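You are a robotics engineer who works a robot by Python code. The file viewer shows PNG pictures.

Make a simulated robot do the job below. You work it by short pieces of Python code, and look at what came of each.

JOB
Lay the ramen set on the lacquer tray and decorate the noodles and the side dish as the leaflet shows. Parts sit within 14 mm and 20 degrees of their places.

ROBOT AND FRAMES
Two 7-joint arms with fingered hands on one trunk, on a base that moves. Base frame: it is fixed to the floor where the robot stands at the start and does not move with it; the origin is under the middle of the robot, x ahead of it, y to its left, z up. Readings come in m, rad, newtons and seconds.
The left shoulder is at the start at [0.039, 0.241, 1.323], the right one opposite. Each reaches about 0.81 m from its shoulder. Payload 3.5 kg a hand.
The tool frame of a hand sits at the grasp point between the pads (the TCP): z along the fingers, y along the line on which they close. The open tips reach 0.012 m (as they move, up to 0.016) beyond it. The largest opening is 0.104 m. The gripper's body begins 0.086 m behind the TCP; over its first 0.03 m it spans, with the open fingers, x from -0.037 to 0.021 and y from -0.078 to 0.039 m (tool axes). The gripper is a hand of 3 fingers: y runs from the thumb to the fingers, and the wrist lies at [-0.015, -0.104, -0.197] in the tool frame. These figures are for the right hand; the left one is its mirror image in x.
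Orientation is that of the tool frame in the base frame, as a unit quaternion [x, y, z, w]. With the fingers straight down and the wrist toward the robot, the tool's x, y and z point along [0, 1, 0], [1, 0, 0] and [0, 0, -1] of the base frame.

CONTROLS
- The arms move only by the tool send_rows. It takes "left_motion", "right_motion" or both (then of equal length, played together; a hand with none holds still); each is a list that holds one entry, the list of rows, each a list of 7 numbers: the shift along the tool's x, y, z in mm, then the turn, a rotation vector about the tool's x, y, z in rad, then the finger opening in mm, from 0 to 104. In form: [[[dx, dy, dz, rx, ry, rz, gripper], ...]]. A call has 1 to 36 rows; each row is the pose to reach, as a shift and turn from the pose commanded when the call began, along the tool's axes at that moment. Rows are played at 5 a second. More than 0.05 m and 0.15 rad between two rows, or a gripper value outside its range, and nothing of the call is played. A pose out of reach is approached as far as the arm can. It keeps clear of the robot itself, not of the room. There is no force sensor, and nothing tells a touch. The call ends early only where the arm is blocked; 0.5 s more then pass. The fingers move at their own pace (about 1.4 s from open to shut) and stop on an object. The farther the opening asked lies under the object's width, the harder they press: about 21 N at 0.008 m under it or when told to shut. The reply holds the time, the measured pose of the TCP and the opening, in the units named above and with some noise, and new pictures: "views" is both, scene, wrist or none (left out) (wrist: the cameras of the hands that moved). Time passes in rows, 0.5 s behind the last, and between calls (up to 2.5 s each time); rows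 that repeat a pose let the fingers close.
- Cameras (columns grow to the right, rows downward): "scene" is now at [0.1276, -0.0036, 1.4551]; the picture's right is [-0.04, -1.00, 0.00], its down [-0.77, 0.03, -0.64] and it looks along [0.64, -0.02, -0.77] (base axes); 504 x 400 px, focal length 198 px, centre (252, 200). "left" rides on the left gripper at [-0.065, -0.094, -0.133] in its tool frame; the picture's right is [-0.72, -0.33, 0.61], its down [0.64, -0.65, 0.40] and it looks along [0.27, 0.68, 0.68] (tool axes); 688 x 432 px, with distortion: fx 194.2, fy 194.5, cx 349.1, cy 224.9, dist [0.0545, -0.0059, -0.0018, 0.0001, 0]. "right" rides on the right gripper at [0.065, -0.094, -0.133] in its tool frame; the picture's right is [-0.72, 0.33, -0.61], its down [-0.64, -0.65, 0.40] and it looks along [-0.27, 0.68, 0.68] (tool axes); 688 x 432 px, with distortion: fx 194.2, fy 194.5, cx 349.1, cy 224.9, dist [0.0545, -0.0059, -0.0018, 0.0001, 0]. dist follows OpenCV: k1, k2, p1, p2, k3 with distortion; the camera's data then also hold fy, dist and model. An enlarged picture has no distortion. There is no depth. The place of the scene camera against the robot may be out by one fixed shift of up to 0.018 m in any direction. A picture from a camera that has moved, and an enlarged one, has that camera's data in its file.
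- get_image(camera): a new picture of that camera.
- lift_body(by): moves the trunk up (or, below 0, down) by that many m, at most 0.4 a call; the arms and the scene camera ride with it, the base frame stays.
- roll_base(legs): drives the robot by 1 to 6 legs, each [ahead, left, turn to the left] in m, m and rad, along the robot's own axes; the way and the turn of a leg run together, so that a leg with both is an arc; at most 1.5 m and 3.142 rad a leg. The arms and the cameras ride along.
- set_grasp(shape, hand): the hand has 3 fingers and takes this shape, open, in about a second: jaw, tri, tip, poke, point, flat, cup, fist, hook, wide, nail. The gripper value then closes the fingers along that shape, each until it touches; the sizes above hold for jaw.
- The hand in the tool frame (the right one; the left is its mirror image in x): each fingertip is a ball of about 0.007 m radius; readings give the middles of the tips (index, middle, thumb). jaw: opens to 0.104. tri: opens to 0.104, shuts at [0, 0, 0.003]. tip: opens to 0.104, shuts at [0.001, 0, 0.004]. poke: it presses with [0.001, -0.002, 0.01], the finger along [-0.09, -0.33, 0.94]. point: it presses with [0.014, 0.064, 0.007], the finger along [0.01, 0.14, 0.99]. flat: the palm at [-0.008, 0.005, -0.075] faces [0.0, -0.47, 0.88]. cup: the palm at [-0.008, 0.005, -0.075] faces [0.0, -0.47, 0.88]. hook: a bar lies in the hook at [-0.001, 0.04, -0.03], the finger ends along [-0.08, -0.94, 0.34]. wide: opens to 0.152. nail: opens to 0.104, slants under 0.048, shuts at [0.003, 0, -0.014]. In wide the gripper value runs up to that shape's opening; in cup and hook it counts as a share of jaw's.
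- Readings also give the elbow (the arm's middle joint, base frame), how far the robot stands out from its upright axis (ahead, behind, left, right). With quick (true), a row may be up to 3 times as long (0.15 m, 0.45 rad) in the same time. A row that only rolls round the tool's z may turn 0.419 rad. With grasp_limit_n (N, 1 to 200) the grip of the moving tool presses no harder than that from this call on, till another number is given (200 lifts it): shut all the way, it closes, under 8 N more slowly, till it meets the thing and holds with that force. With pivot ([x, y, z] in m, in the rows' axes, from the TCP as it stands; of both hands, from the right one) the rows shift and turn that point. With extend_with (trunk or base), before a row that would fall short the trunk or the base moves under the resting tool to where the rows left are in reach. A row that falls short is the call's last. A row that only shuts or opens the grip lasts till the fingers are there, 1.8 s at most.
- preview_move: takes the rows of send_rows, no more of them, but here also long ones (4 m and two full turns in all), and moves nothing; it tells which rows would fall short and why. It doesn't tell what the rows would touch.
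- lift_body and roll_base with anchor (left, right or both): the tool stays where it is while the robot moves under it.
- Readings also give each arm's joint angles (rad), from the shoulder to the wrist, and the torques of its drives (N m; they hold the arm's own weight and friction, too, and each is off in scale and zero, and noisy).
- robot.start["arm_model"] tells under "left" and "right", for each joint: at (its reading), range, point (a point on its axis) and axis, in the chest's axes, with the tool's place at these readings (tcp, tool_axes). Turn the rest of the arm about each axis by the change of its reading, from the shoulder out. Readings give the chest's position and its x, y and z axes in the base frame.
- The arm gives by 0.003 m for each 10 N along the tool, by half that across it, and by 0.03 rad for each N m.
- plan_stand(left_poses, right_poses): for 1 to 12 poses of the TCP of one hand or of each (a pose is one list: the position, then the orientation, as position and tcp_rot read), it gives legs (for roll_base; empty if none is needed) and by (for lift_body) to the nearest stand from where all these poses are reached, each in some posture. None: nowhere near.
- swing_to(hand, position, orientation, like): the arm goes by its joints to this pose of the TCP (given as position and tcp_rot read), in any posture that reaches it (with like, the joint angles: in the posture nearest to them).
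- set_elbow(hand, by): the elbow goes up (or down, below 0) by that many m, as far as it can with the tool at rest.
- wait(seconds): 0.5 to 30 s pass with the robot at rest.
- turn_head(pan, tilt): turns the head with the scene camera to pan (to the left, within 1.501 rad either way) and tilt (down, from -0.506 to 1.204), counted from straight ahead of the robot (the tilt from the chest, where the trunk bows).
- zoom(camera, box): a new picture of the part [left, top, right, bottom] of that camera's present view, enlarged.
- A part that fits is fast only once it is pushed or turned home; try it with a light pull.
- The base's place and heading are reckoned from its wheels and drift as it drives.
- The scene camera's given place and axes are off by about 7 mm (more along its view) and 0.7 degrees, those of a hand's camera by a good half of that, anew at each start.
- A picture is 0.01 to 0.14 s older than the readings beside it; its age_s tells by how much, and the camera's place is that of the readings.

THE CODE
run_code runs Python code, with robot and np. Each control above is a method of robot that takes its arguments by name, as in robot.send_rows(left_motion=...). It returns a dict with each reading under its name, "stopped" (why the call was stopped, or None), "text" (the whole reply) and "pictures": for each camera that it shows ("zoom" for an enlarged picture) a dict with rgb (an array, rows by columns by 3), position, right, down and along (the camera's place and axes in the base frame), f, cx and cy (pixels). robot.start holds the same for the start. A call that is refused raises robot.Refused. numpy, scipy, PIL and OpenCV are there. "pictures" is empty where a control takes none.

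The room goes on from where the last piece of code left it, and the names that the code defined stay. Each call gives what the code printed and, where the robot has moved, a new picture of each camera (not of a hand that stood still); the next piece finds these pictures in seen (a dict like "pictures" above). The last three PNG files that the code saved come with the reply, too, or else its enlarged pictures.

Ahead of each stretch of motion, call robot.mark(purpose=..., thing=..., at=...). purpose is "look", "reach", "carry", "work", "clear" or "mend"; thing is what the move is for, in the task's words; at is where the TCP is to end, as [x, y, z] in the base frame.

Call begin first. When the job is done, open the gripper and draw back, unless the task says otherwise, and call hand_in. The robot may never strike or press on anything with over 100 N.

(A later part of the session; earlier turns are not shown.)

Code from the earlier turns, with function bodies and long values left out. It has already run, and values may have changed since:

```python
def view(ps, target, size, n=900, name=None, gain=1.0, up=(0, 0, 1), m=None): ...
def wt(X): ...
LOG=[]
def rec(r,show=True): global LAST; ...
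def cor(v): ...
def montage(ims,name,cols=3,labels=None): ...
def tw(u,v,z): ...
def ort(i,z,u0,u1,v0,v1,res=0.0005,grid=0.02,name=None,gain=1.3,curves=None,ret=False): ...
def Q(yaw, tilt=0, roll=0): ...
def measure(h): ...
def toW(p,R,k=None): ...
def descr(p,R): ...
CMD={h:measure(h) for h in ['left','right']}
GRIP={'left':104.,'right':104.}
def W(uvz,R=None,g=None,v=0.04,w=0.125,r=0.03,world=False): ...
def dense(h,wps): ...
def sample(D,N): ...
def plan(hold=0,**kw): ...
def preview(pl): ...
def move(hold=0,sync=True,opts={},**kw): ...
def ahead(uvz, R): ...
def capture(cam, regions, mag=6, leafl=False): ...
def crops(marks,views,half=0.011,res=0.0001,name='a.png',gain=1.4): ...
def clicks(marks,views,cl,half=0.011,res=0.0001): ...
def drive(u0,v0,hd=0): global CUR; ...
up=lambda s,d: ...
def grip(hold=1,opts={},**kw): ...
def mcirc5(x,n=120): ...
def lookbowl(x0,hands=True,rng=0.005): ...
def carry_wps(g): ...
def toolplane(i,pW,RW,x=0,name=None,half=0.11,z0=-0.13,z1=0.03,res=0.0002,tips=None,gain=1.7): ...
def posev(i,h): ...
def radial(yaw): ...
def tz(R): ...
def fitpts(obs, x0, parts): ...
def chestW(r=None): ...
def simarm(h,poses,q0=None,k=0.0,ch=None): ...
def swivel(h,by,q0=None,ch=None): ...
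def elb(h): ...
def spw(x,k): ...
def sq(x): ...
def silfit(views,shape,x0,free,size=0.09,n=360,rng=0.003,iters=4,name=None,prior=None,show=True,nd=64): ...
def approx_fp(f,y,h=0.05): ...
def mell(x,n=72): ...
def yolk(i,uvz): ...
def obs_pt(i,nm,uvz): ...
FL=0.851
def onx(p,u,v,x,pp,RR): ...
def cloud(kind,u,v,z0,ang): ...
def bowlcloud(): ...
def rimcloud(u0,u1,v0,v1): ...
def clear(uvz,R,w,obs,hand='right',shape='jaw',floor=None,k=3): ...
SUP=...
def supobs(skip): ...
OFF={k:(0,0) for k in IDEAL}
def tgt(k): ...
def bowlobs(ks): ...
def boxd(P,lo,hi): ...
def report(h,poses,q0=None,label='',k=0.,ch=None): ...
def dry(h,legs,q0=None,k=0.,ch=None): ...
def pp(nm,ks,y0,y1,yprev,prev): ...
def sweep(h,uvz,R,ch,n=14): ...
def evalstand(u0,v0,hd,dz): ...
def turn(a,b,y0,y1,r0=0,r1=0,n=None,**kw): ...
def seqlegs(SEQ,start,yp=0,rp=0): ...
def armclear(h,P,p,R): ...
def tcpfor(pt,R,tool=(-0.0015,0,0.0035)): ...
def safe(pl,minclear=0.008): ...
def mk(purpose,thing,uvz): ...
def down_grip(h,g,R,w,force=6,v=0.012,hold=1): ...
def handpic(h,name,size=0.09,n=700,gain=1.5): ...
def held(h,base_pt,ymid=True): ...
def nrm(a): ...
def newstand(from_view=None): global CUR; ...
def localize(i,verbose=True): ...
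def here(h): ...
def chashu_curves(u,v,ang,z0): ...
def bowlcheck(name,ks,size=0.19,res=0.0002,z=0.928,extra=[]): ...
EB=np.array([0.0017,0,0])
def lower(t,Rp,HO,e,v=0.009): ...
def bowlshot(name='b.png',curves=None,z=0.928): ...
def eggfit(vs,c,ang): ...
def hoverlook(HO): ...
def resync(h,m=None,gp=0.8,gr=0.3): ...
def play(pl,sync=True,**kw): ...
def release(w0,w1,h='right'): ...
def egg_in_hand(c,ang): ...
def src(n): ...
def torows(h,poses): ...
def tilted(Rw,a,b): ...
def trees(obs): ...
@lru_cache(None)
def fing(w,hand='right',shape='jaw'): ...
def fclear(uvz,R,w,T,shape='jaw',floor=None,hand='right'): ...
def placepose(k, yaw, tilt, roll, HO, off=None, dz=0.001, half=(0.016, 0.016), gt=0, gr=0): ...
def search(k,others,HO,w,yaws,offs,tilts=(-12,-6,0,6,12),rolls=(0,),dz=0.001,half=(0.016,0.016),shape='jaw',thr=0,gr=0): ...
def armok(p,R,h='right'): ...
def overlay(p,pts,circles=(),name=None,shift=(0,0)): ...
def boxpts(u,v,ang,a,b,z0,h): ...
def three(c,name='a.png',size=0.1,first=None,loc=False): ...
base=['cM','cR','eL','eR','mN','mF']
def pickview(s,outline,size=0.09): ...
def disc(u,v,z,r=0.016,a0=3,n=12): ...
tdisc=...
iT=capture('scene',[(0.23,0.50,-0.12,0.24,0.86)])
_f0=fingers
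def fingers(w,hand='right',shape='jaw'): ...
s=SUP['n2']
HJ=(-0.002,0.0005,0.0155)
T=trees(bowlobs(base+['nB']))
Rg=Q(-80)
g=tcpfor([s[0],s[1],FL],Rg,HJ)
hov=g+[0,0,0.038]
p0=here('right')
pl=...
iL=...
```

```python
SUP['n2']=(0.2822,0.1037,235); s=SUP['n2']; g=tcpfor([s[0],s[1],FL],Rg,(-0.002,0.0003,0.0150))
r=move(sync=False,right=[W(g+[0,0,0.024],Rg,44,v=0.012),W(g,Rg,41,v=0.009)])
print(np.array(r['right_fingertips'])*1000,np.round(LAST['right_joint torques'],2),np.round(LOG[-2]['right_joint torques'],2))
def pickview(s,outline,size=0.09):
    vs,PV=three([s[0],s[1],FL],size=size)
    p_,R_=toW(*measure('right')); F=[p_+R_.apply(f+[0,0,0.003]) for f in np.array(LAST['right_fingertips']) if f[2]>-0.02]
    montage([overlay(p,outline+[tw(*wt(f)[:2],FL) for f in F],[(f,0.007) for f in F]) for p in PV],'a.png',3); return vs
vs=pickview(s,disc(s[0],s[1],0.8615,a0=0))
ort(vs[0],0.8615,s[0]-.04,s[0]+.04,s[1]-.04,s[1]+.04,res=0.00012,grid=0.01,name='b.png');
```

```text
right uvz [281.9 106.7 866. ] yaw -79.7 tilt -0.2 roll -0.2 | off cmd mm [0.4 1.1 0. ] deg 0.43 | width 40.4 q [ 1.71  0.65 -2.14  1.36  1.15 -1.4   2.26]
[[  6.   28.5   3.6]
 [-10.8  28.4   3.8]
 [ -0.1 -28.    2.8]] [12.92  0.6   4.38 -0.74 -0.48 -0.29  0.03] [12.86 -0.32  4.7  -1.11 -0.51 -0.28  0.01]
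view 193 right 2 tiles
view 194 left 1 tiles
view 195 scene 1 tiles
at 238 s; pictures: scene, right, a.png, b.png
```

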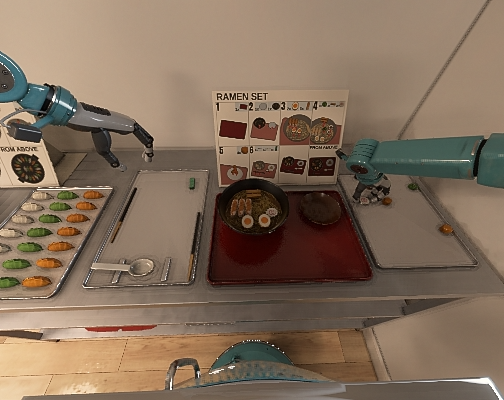

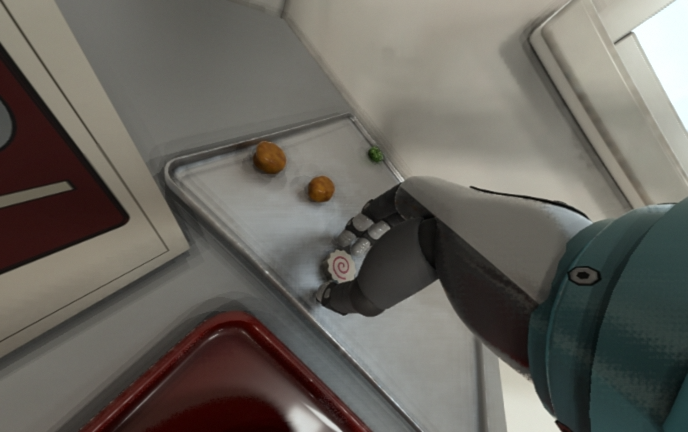

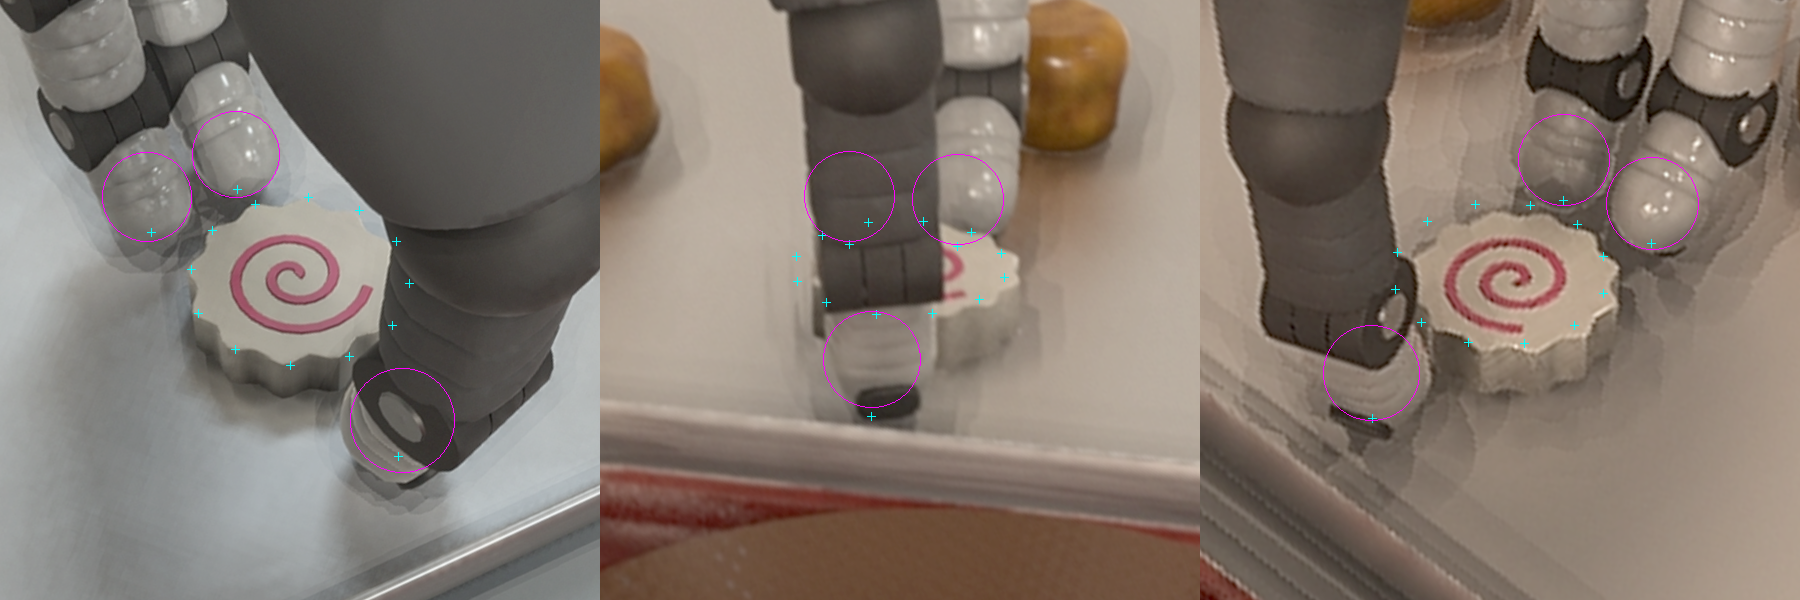

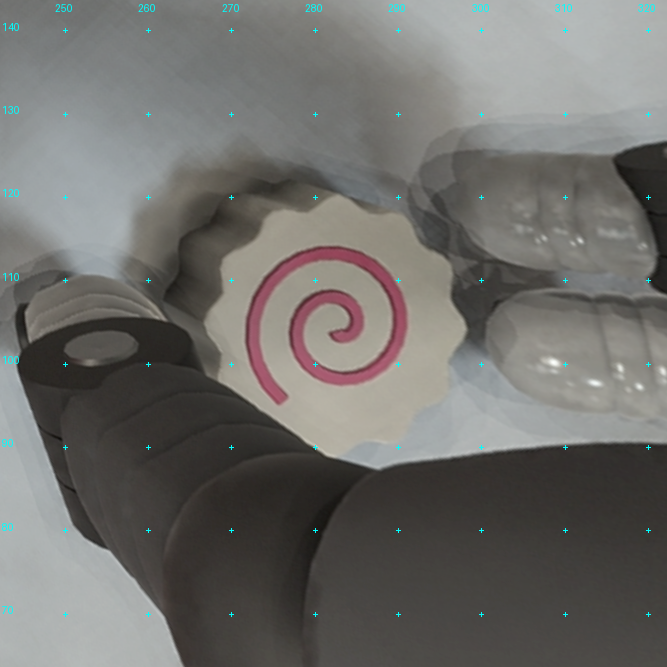

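```python
r=grip(1,opts=dict(grasp_limit_n=5),right=0); print(np.array(r['right_fingertips'])*1000)
vs=pickview(s,disc(0.2825,0.1045,0.8615,a0=0))
ort(vs[0],0.8615,s[0]-.04,s[0]+.04,s[1]-.04,s[1]+.04,res=0.00012,grid=0.01,name='b.png');
```

```text
right uvz [282.1 106.5 866. ] yaw -79.7 tilt -0.3 roll -0.2 | off cmd mm [0.5 0.9 0. ] deg 0.44 | width 24.6 q [ 1.71  0.65 -2.14  1.36  1.15 -1.4   2.26]
[[  6.   19.    3.9]
 [-11.3  20.1   3.5]
 [  0.1 -20.9   3.6]]
view 196 right 2 tiles
view 197 left 1 tiles
view 198 scene 1 tiles
at 239 s; pictures: scene, right, a.png, b.png
```

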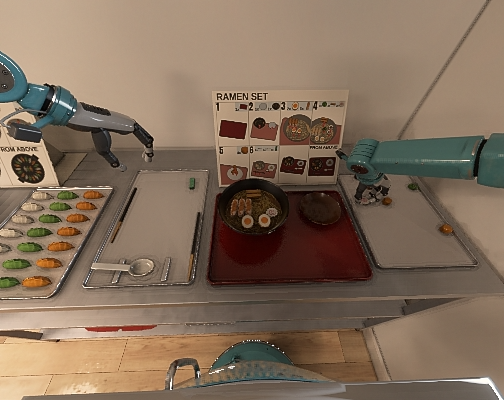

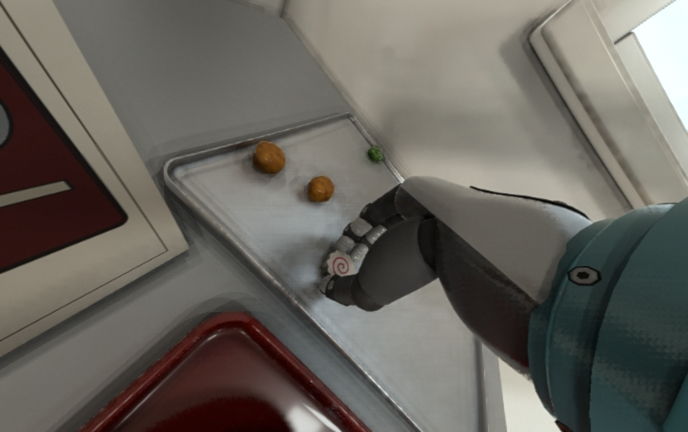

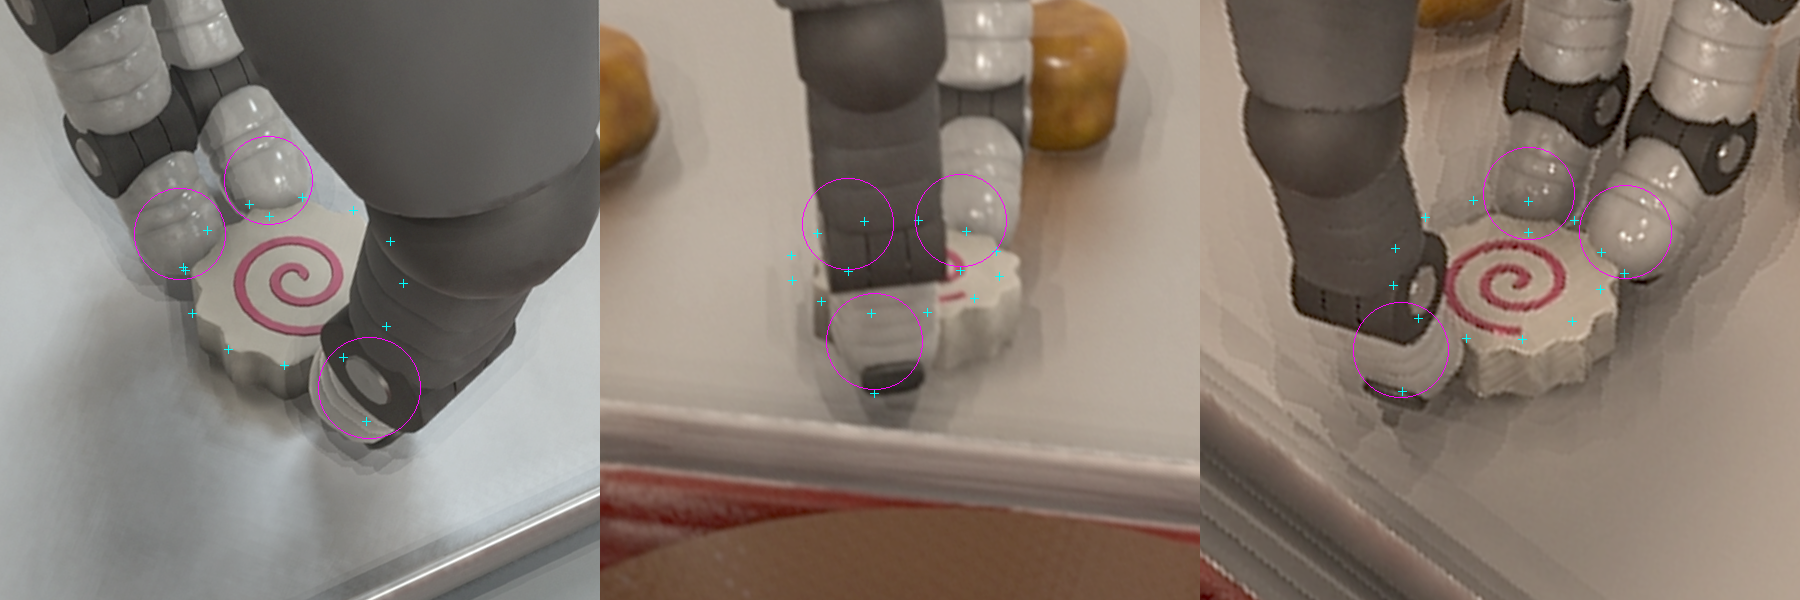

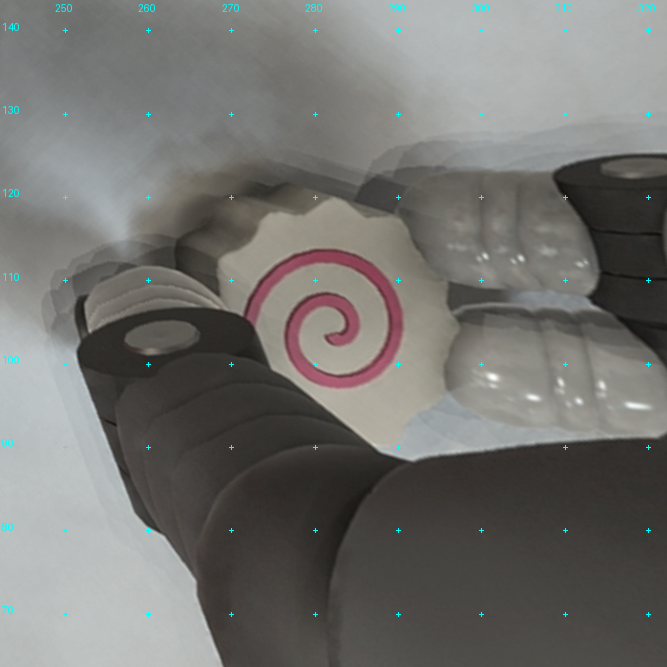

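```python
HO=held('right',[0.282,0.1042,FL],False); SUP.pop('n2',None)
OFF['nA']=(-3.3,-0.3); t,Rp=placepose('nA',49,0,0,HO,dz=0.0012); T=trees(bowlobs(base+['nB'])); print(fclear(t,Rp,33,T),fclear(t,Rp,26,T))
a0=view(cor(vs[0]),toW(*measure('right'))[0],0.07,500,None,1.5,up=toW(*measure('right'))[1].apply([0,0,-1]))['rgb']
mk('carry','second fish cake',t); g=here('right')
r=move(sync=False,right=[W(g+[0,0,0.022],Rg,v=0.012)]); print(np.array(r['right_fingertips'])*1000)
def inhand():
    p_,R_=toW(*measure('right')); c=wt(p_); i=capture('right',[(c[0]-.035,c[0]+.035,c[1]-.035,c[1]+.035,c[2]-0.008)],mag=4)
    return view(cor(i),p_,0.07,500,None,1.5,up=R_.apply([0,0,-1]))['rgb']
a1=inhand(); montage([a0,a1,(127+(a1.astype(int)-a0)//2).astype(np.uint8)],'a.png',3)
```

```text
held at [-2.2 -0.4 15. ]
(3.7, 't-nB') (3.9, 't-nB')
right uvz [281.4 105.9 888.7] yaw -80.2 tilt -0.1 roll -0.1 | off cmd mm [-0.2  0.3  0.7] deg 0.27 | width 25.4 q [ 1.75  0.67 -2.13  1.39  1.17 -1.44  2.25]
[[  6.   19.    3.9]
 [-11.3  20.1   3.5]
 [  0.1 -20.9   3.6]]
view 199 right 2 tiles
at 241 s; pictures: scene, right, a.png
```

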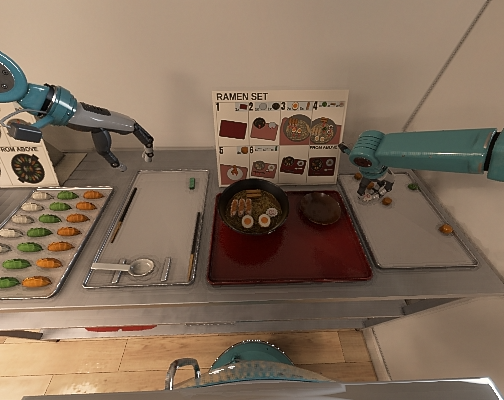

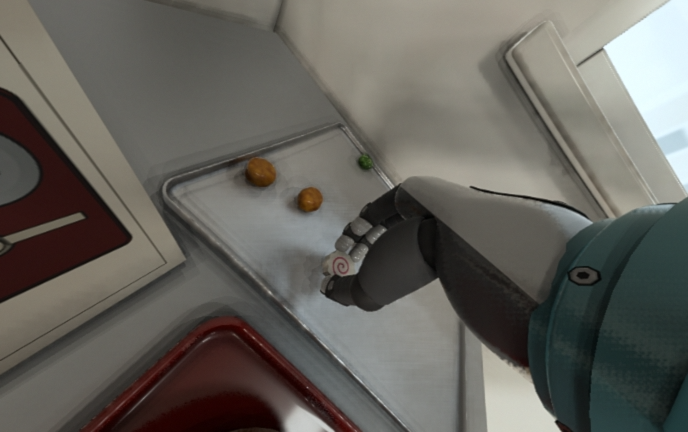

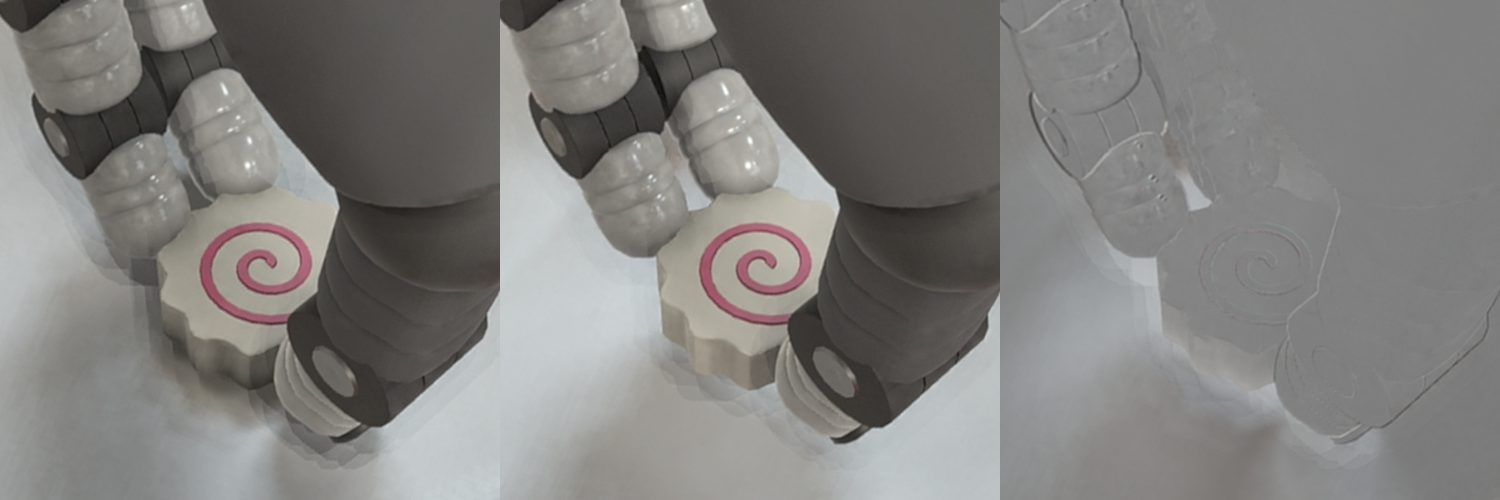

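```python
hov=t-EB+[0,0,0.02]
pl=plan(right=[W([0.25,0.08,0.935],Q(-62),v=0.03),W([0.12,0.055,0.975],Q(-5)),W(t+[0.005,0,0.056],Q(46)),W(hov,Rp,v=0.02)])
if safe(pl):
    r=play(pl)
    vs,e,c,R_=hoverlook(HO)
    PV=[view(cor(k),tw(c[0],c[1],c[2]+0.0),0.11,600,None,1.5) for k in vs]
    montage([overlay(p,tdisc(c,R_)) for p in PV],'a.png',3)
```

```text
right      n=21 clear 0.068 bowl8 | margin 0.41 j3 | err 0.000 | end [ 1.95  0.52 -2.15  1.81  1.28 -0.51  0.66] elbow [ 0.27 -0.12  1.27]
right uvz [-35.6  54.7 948.3] yaw 49.0 tilt -0.0 roll 0.1 | off cmd mm [0.5 2.  0.5] deg 0.09 | width 26.8 q [ 1.95  0.52 -2.16  1.81  1.28 -0.5   0.66]
view 200 right 6 tiles
localize 200 54 pts: true-read mm [ 1.5 -2.9 -0.6]
view 201 left 4 tiles
localize 201 51 pts: true-read mm [1.6 0.3 0.2]
view 202 scene 1 tiles
localize 202 61 pts: true-read mm [ 1.4 -0.1 -0.1]
tips [ 19.   20.1 -20.9] predicted base [-0.0323  0.0532  0.9326]
at 245 s; pictures: scene, right, a.png
```

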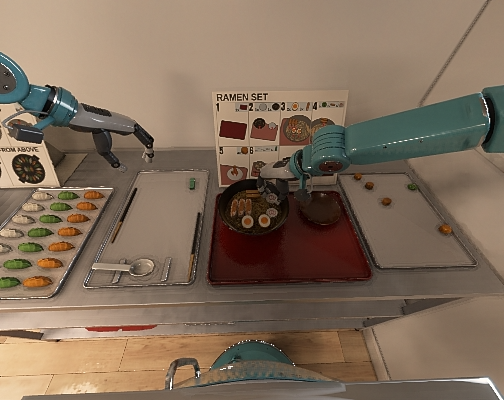

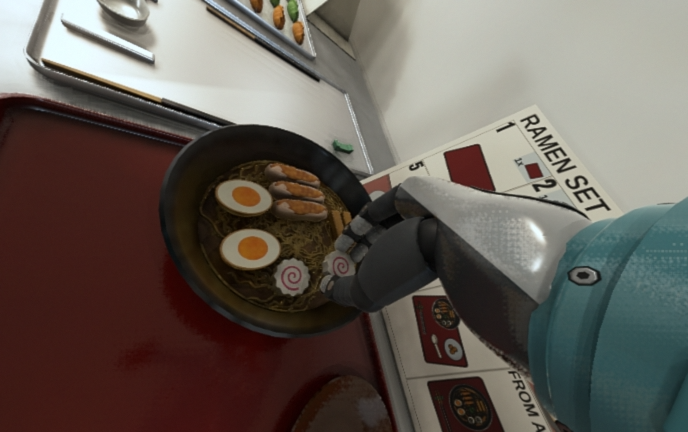

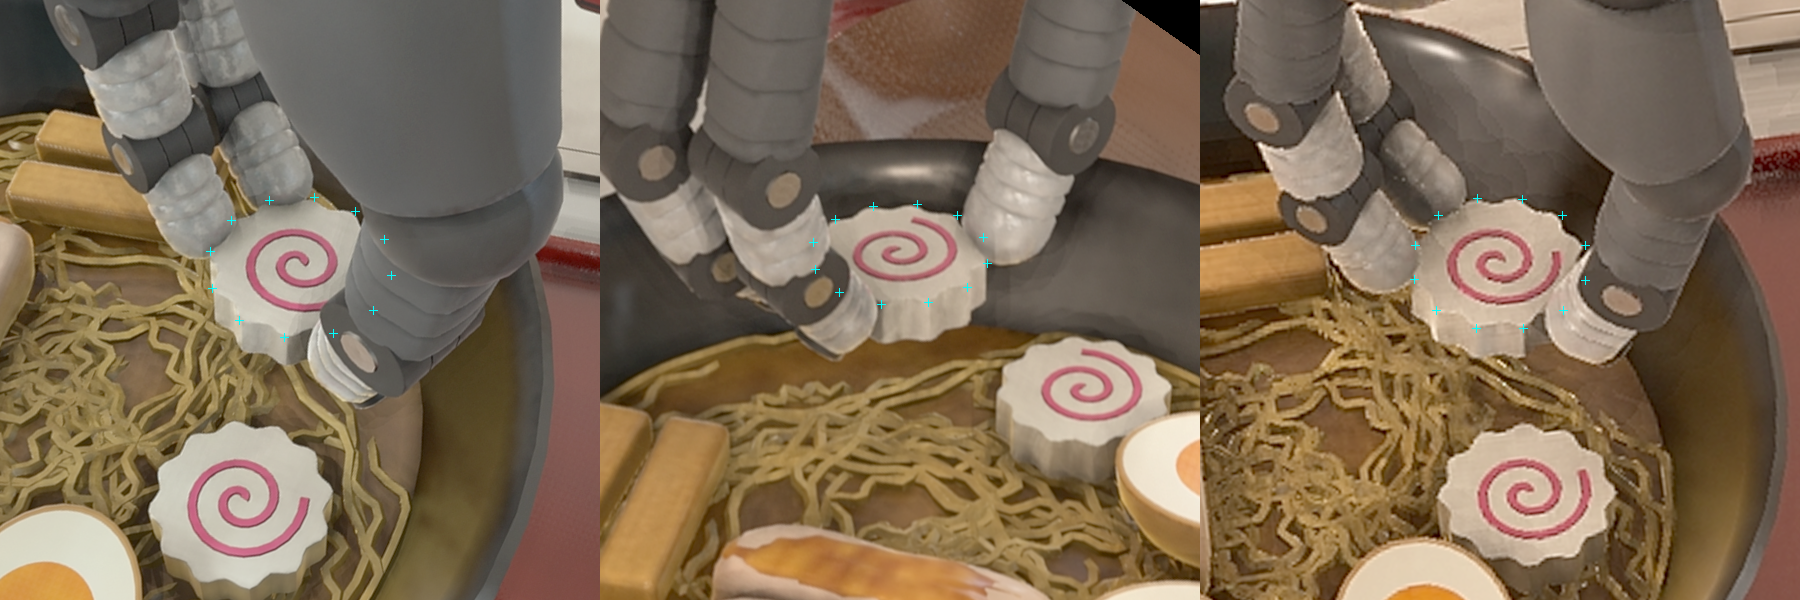

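```python
i,c,tc,R_=lower(t+[0,0.0003,0.0002],Rp,HO,e); print(np.round(LAST['right_joint torques'],2),np.round(LOG[-2]['right_joint torques'],2))
print(clear(tc,R_,33,bowlobs(base+['nB'])))
three(c,first=i,size=0.11);
```

```text
right uvz [-37.   55.4 927.7] yaw 48.8 tilt 0.1 roll 0.1 | off cmd mm [-1.1  0.3 -0.5] deg 0.19 | width 26.8 q [ 1.93  0.5  -2.19  1.8   1.22 -0.47  0.71]
view 203 right 6 tiles
localize 203 46 pts: true-read mm [ 2.6 -2.9 -0.5]
tcp [ 0.  -0.5 -0.7] piece base at [-32.6  53.9 912.2] tips [ 19.   20.1 -20.9]
[12.01  0.54  5.92 -0.49 -0.14  0.52  0.07] [11.73 -0.1   5.98 -1.12 -0.17  0.64  0.08]
[(3.4, 't-nB'), (5.7, 'i-mN'), (5.8, 'm-mN')]
view 204 left 1 tiles
view 205 scene 1 tiles
at 246 s; pictures: scene, right, a.png
```

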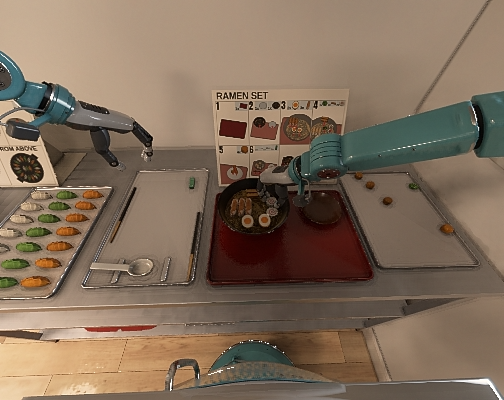

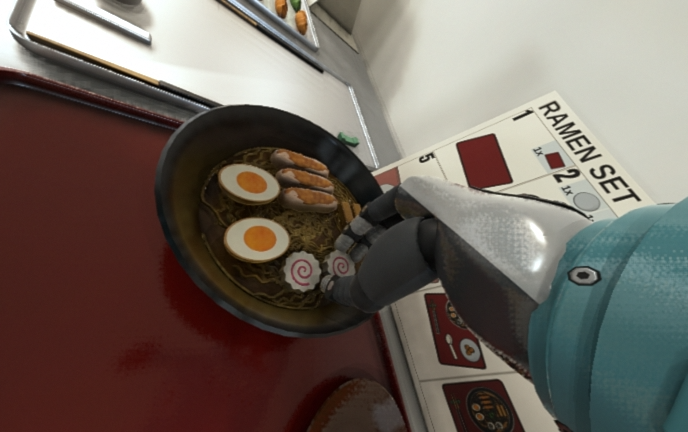

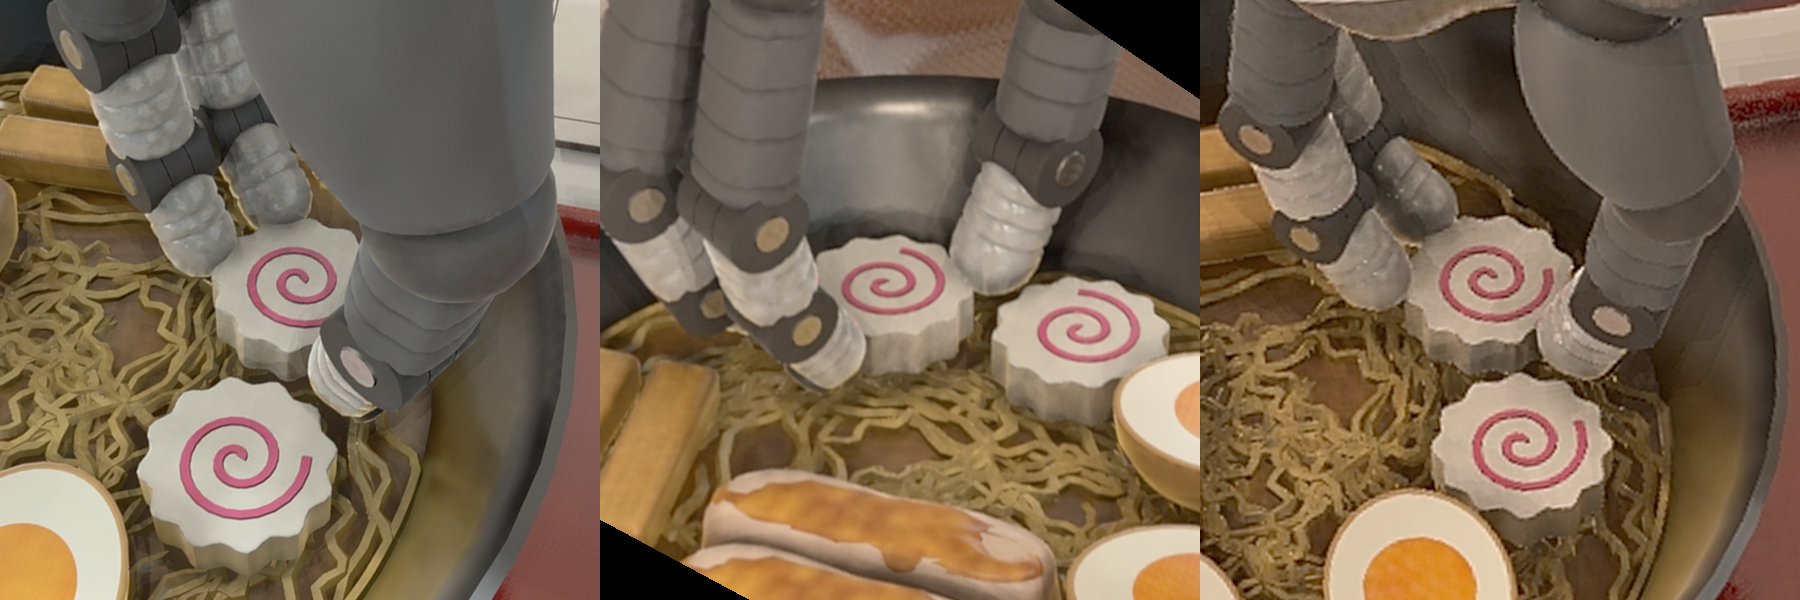

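```python
mk('clear','second fish cake',here('right')+[0,0,0.05]); release(26,33.5)
ch=chestW(); s=SUP['g']; T=trees(supobs(['g'])); OFF['nA']=(-3.4,-0.5); TB=trees(bowlobs(base+['nA','nB']))
for yaw in (-15,-10,-5,0):
    for rl in (-8,-12,-16):
        R=Q(yaw,0,rl); p=tcpfor([s[0],s[1],FL+0.0095],R,(-0.003,0,0.007)); HG=R.inv().apply(tw(s[0],s[1],FL)-tw(*p))
        print(yaw,rl,fclear(p,R,32,T),armok(p,R),'| place',fclear(*placepose('g',yaw,0,rl,HG,gr=rl),30,TB))
montage([ort(k,0.859,0.45,0.51,0.13,0.19,res=0.00012,grid=0.01) for k in (119,188,189)],'a.png',3)
```

```text
right uvz [-36.9  55.2 927.9] yaw 48.8 tilt 0.1 roll 0.1 | off cmd mm [-1.   0.2 -0.3] deg 0.20 | width 32.4 q [ 1.93  0.5  -2.19  1.8   1.22 -0.47  0.71]
[ 23.1  23.1 -23.7]
-15 -8 (-1.2, 'm-rim') (np.float64(0.012), np.float64(0.78), np.float64(1.11)) | place (1.9, 'm-nA')
-15 -12 (-1.0, 'm-rim') (np.float64(0.025), np.float64(0.82), np.float64(1.11)) | place (2.1, 'm-nA')
-15 -16 (-0.6, 'm-rim') (np.float64(0.036), np.float64(0.85), np.float64(1.11)) | place (2.2, 'm-nA')
-10 -8 (0.5, 'm-rim') (np.float64(0.004), np.float64(0.77), np.float64(1.05)) | place (3.8, 'm-nA')
-10 -12 (0.7, 'm-rim') (np.float64(0.018), np.float64(0.82), np.float64(1.04)) | place (3.9, 'm-nA')
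-10 -16 (1.0, 'm-rim') (np.float64(0.031), np.float64(0.86), np.float64(1.11)) | place (4.1, 'm-nA')
-5 -8 (2.3, 'm-rim') (np.float64(-0.005), np.float64(0.73), np.float64(1.11)) | place (5.8, 'm-nA')
-5 -12 (2.5, 'm-rim') (np.float64(0.009), np.float64(0.8), np.float64(1.11)) | place (5.5, 'i-mN')
-5 -16 (2.8, 'm-rim') (np.float64(0.023), np.float64(0.86), np.float64(1.11)) | place (5.1, 'i-mN')
0 -8 (4.2, 'm-rim') (np.float64(-0.014), np.float64(0.69), np.float64(1.06)) | place (5.3, 't-eR')
0 -12 (4.4, 'm-rim') (np.float64(-0.0), np.float64(0.78), np.float64(1.11)) | place (5.6, 'i-cR')
0 -16 (4.6, 'm-rim') (np.float64(0.014), np.float64(0.85), np.float64(1.11)) | place (5.2, 'i-cR')
at 248 s; pictures: scene, right, a.png
```

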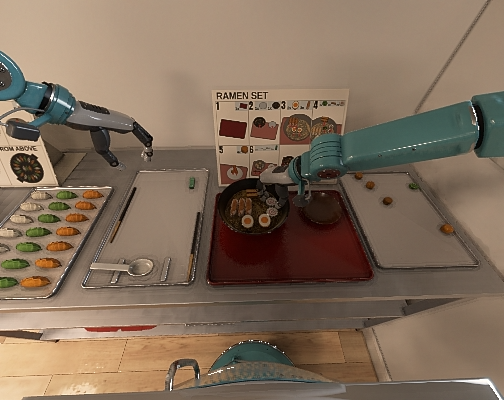

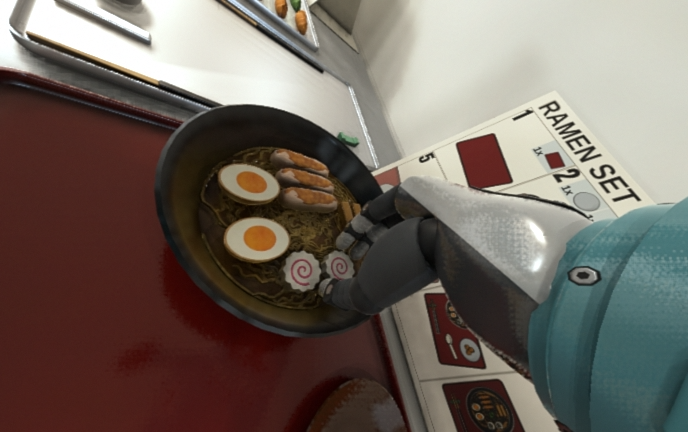

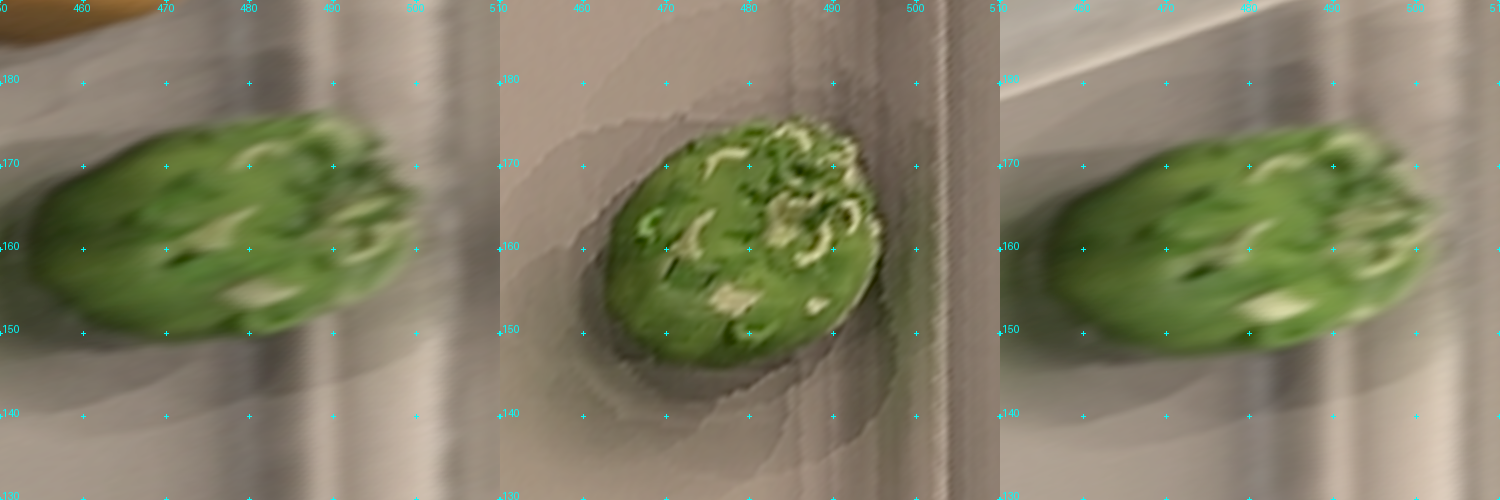

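```python
Rg=Q(-12,0,-12); g=tcpfor([0.4775,0.163,FL+0.0095],Rg,(-0.003,0,0.007)); hov=g+[-0.006,0,0.03]; p0=here('right')
pl=plan(right=[W(p0+[-0.001,0,0.02],v=0.015),W(p0+[0.003,0,0.055],v=0.025),W([0.16,0.07,0.985],Q(22,0,-5),38),W(hov+[-0.06,-0.025,0.045],Q(-10,0,-12),38),W(hov,Rg,38,v=0.025)])
if safe(pl):
    mk('reach','greens',g); r=play(pl); print(np.array(r['right_fingertips'])*1000)
    reg=[(0.44,0.52,0.12,0.21,0.86)]
    iR=capture('right',reg,mag=4); iL=capture('left',reg,mag=6); iS=capture('scene',reg)
    montage([ort(k,0.8595,0.44,0.52,0.125,0.205,res=0.00014,grid=0.01) for k in (iR,iL,iS) if k is not None],'a.png',3)
    bowlshot('b.png',z=0.922)
```

```text
right      n=19 clear 0.020 sill7 | margin 0.15 j3 | err 0.000 | end [ 1.78  0.89 -2.32  0.93  1.57 -0.49  0.41] elbow [ 0.37 -0.18  1.21]
right uvz [467.  162.  897.4] yaw -11.8 tilt -0.1 roll -11.9 | off cmd mm [-0.2 -1.9  0.6] deg 0.23 | width 37.3 q [ 1.66  0.94 -2.04  0.92  1.41 -0.58  0.38]
[[  6.   25.7   4.6]
 [-11.1  26.2   4.5]
 [ -1.  -26.    3.1]]
view 206 right 2 tiles
view 207 left 1 tiles
view 208 scene 1 tiles
view 209 scene 4 tiles
view 210 left 6 tiles
localize 209 57 pts: true-read mm [ 1.3 -0.  -0. ]
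localize 210 42 pts: true-read mm [1.5 0.3 0.1]
at 252 s; pictures: scene, right, a.png, b.png
```

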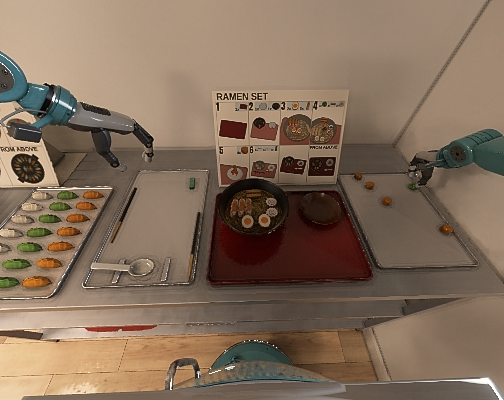

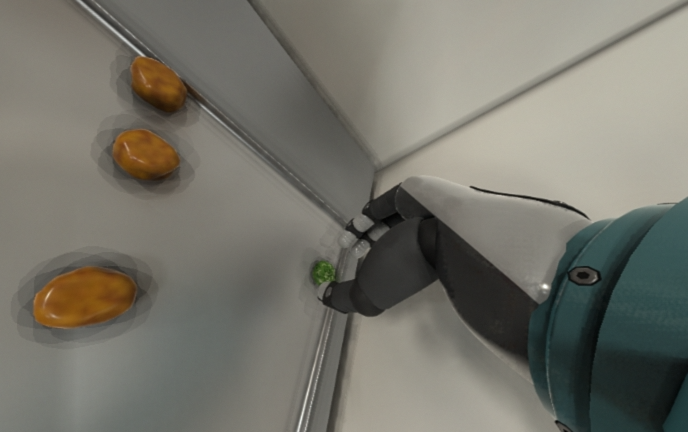

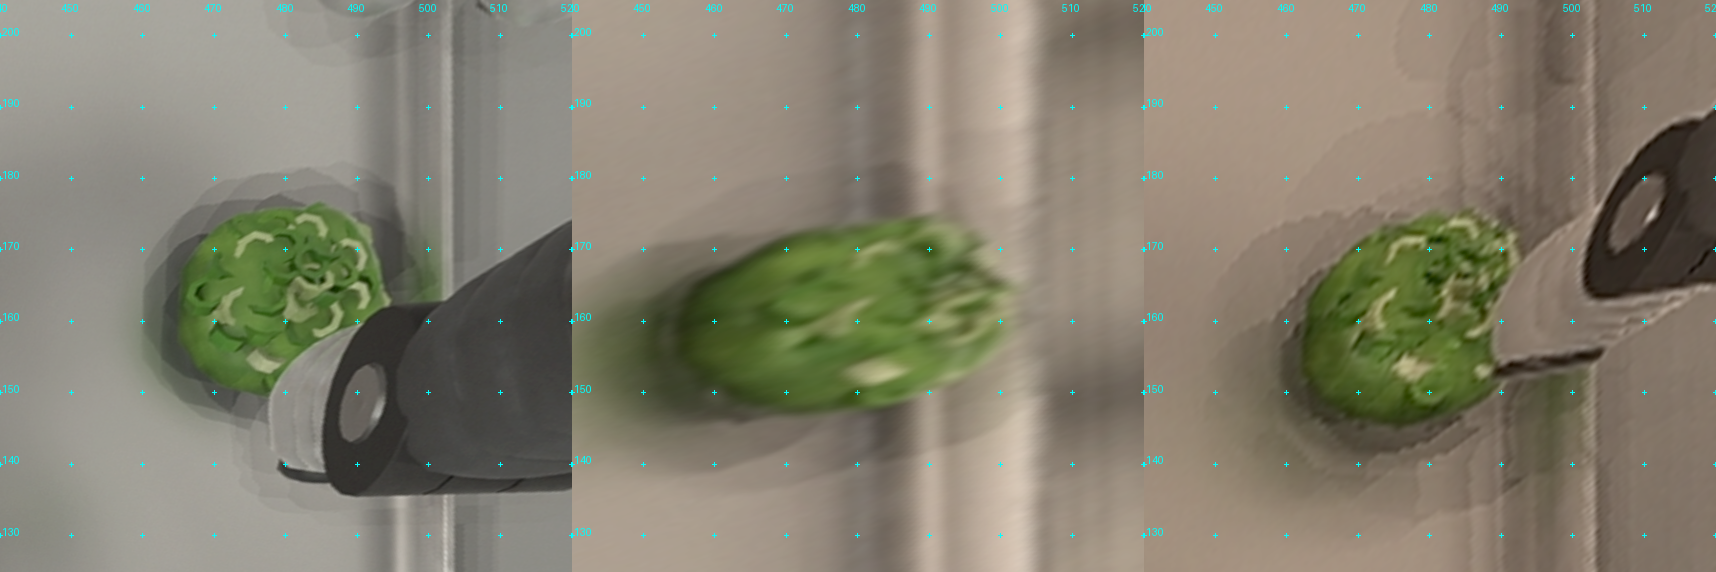

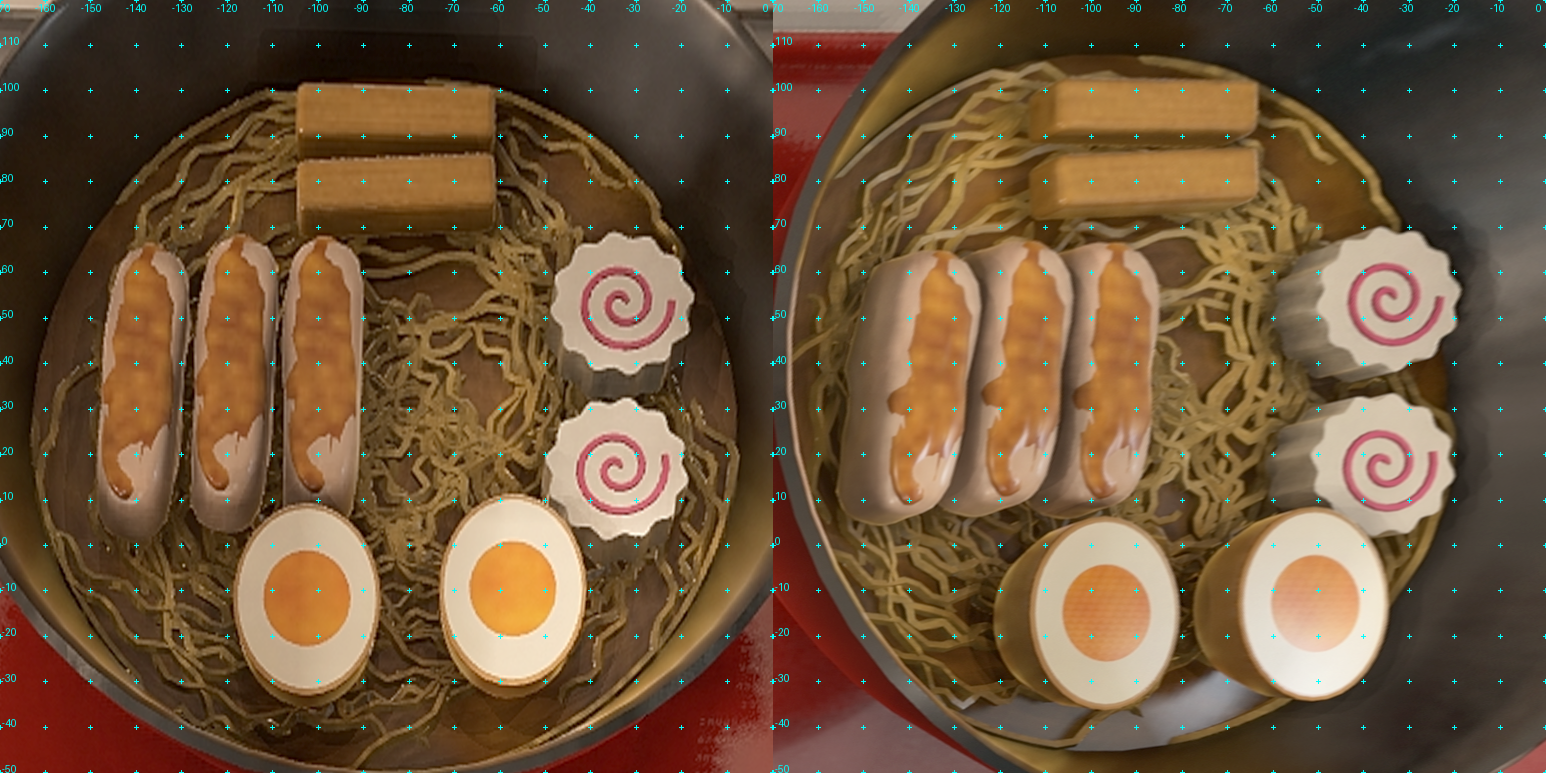

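```python
OFF['nA']=(-3.8,-1.1); SUP['g']=(0.4783,0.1623,0); s=SUP['g']
g=tcpfor([s[0],s[1],FL+0.0112],Rg,(-0.0027,0.0003,0.007))
r=move(sync=False,right=[W(g+[-0.001,0,0.012],Rg,36,v=0.011),W(g,Rg,36,v=0.009)])
print(np.array(r['right_fingertips'])*1000,np.round(LAST['right_joint torques'],2),np.round(LOG[-2]['right_joint torques'],2))
vs=pickview(s,disc(s[0],s[1],0.859,r=0.013),size=0.08)
```

```text
right uvz [474.7 163.4 868.8] yaw -11.8 tilt 0.0 roll -11.9 | off cmd mm [0.5 0.5 0.3] deg 0.17 | width 36.5 q [ 1.56  0.9  -2.    0.81  1.48 -0.52  0.3 ]
[[  5.7  25.9   4.3]
 [-11.2  25.2   4. ]
 [ -1.  -26.    3.1]] [12.38  2.09  3.8  -1.53 -0.15  0.47  0.06] [11.95  0.48  4.26 -1.45 -0.18  0.66  0.08]
view 211 right 2 tiles
view 212 left 1 tiles
view 213 scene 1 tiles
at 253 s; pictures: scene, right, a.png
```

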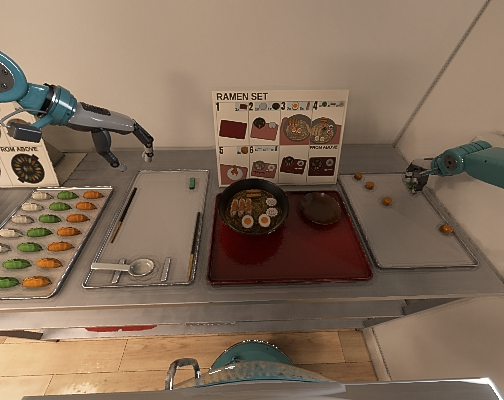

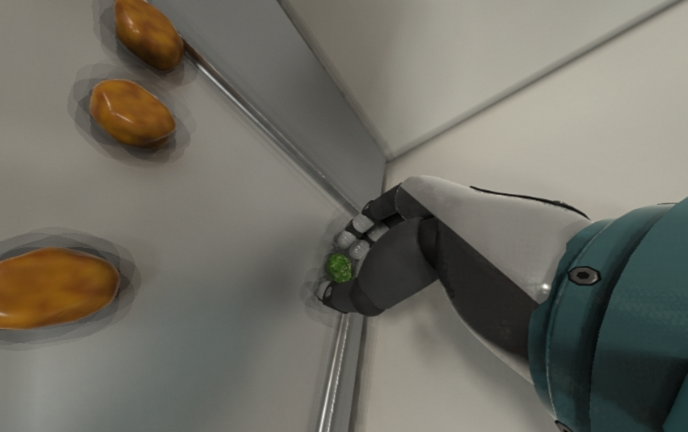

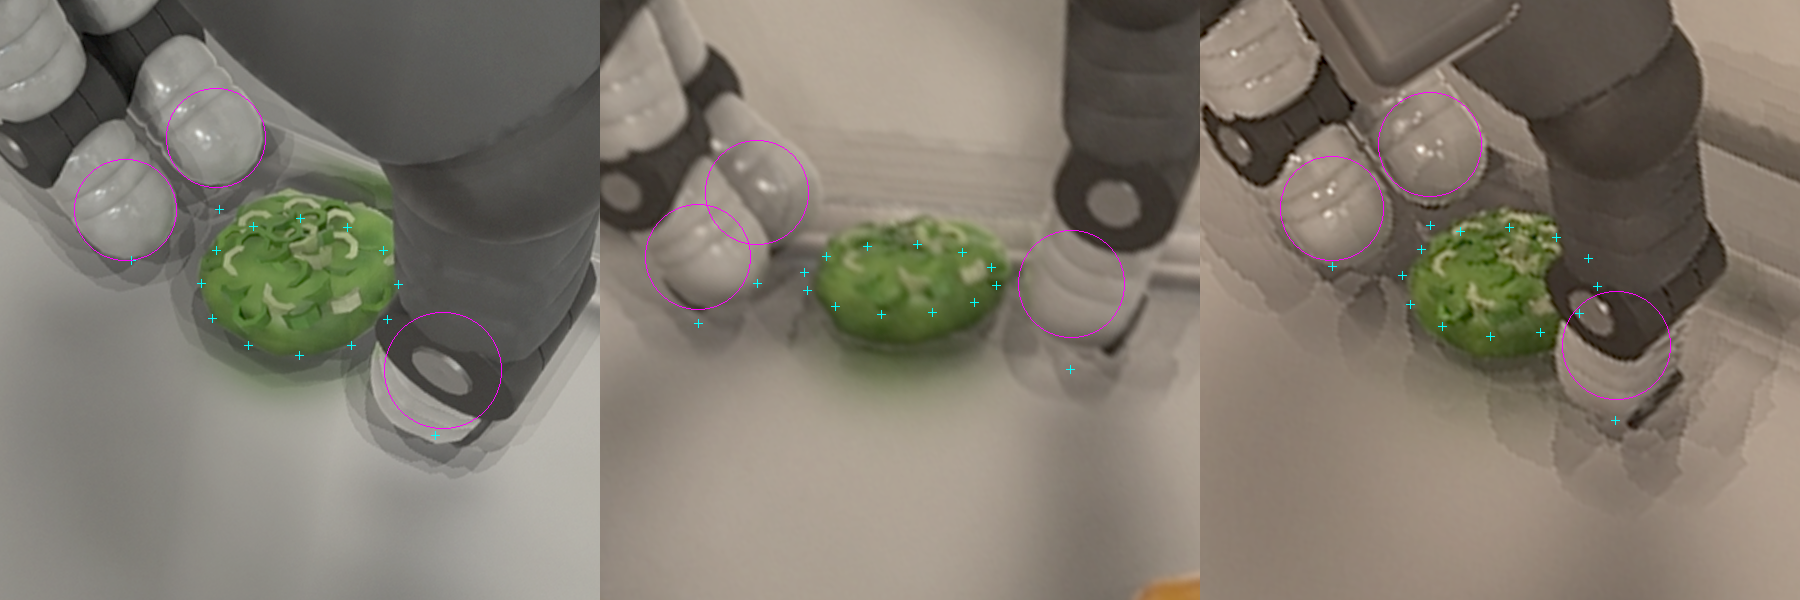

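```python
p0,R0=toW(*CMD['right']); p1=p0+[0,0,-0.0019]
r=play({'right':[(p1,R0,36.),(p1,R0,36.),(p1,R0,0.)]},False,grasp_limit_n=4)
print(np.array(r['right_fingertips'])*1000,np.round(r['right_joint torques'],2))
vs=pickview(s,disc(s[0],s[1],0.859,r=0.013),size=0.08); a0=inhand()
```

```text
right uvz [474.9 163.5 868.4] yaw -11.9 tilt 0.1 roll -11.9 | off cmd mm [0.7 0.7 1.8] deg 0.16 | width 17.3 q [ 1.55  0.9  -2.    0.8   1.48 -0.52  0.3 ]
[[  6.6  13.1   5. ]
 [-11.   15.1   4.5]
 [ -0.2 -19.9   2.7]] [10.96  2.13  3.22 -1.37 -0.01  0.21  0.02]
view 214 right 2 tiles
view 215 left 1 tiles
view 216 scene 1 tiles
view 217 right 2 tiles
at 255 s; pictures: scene, right, a.png
```

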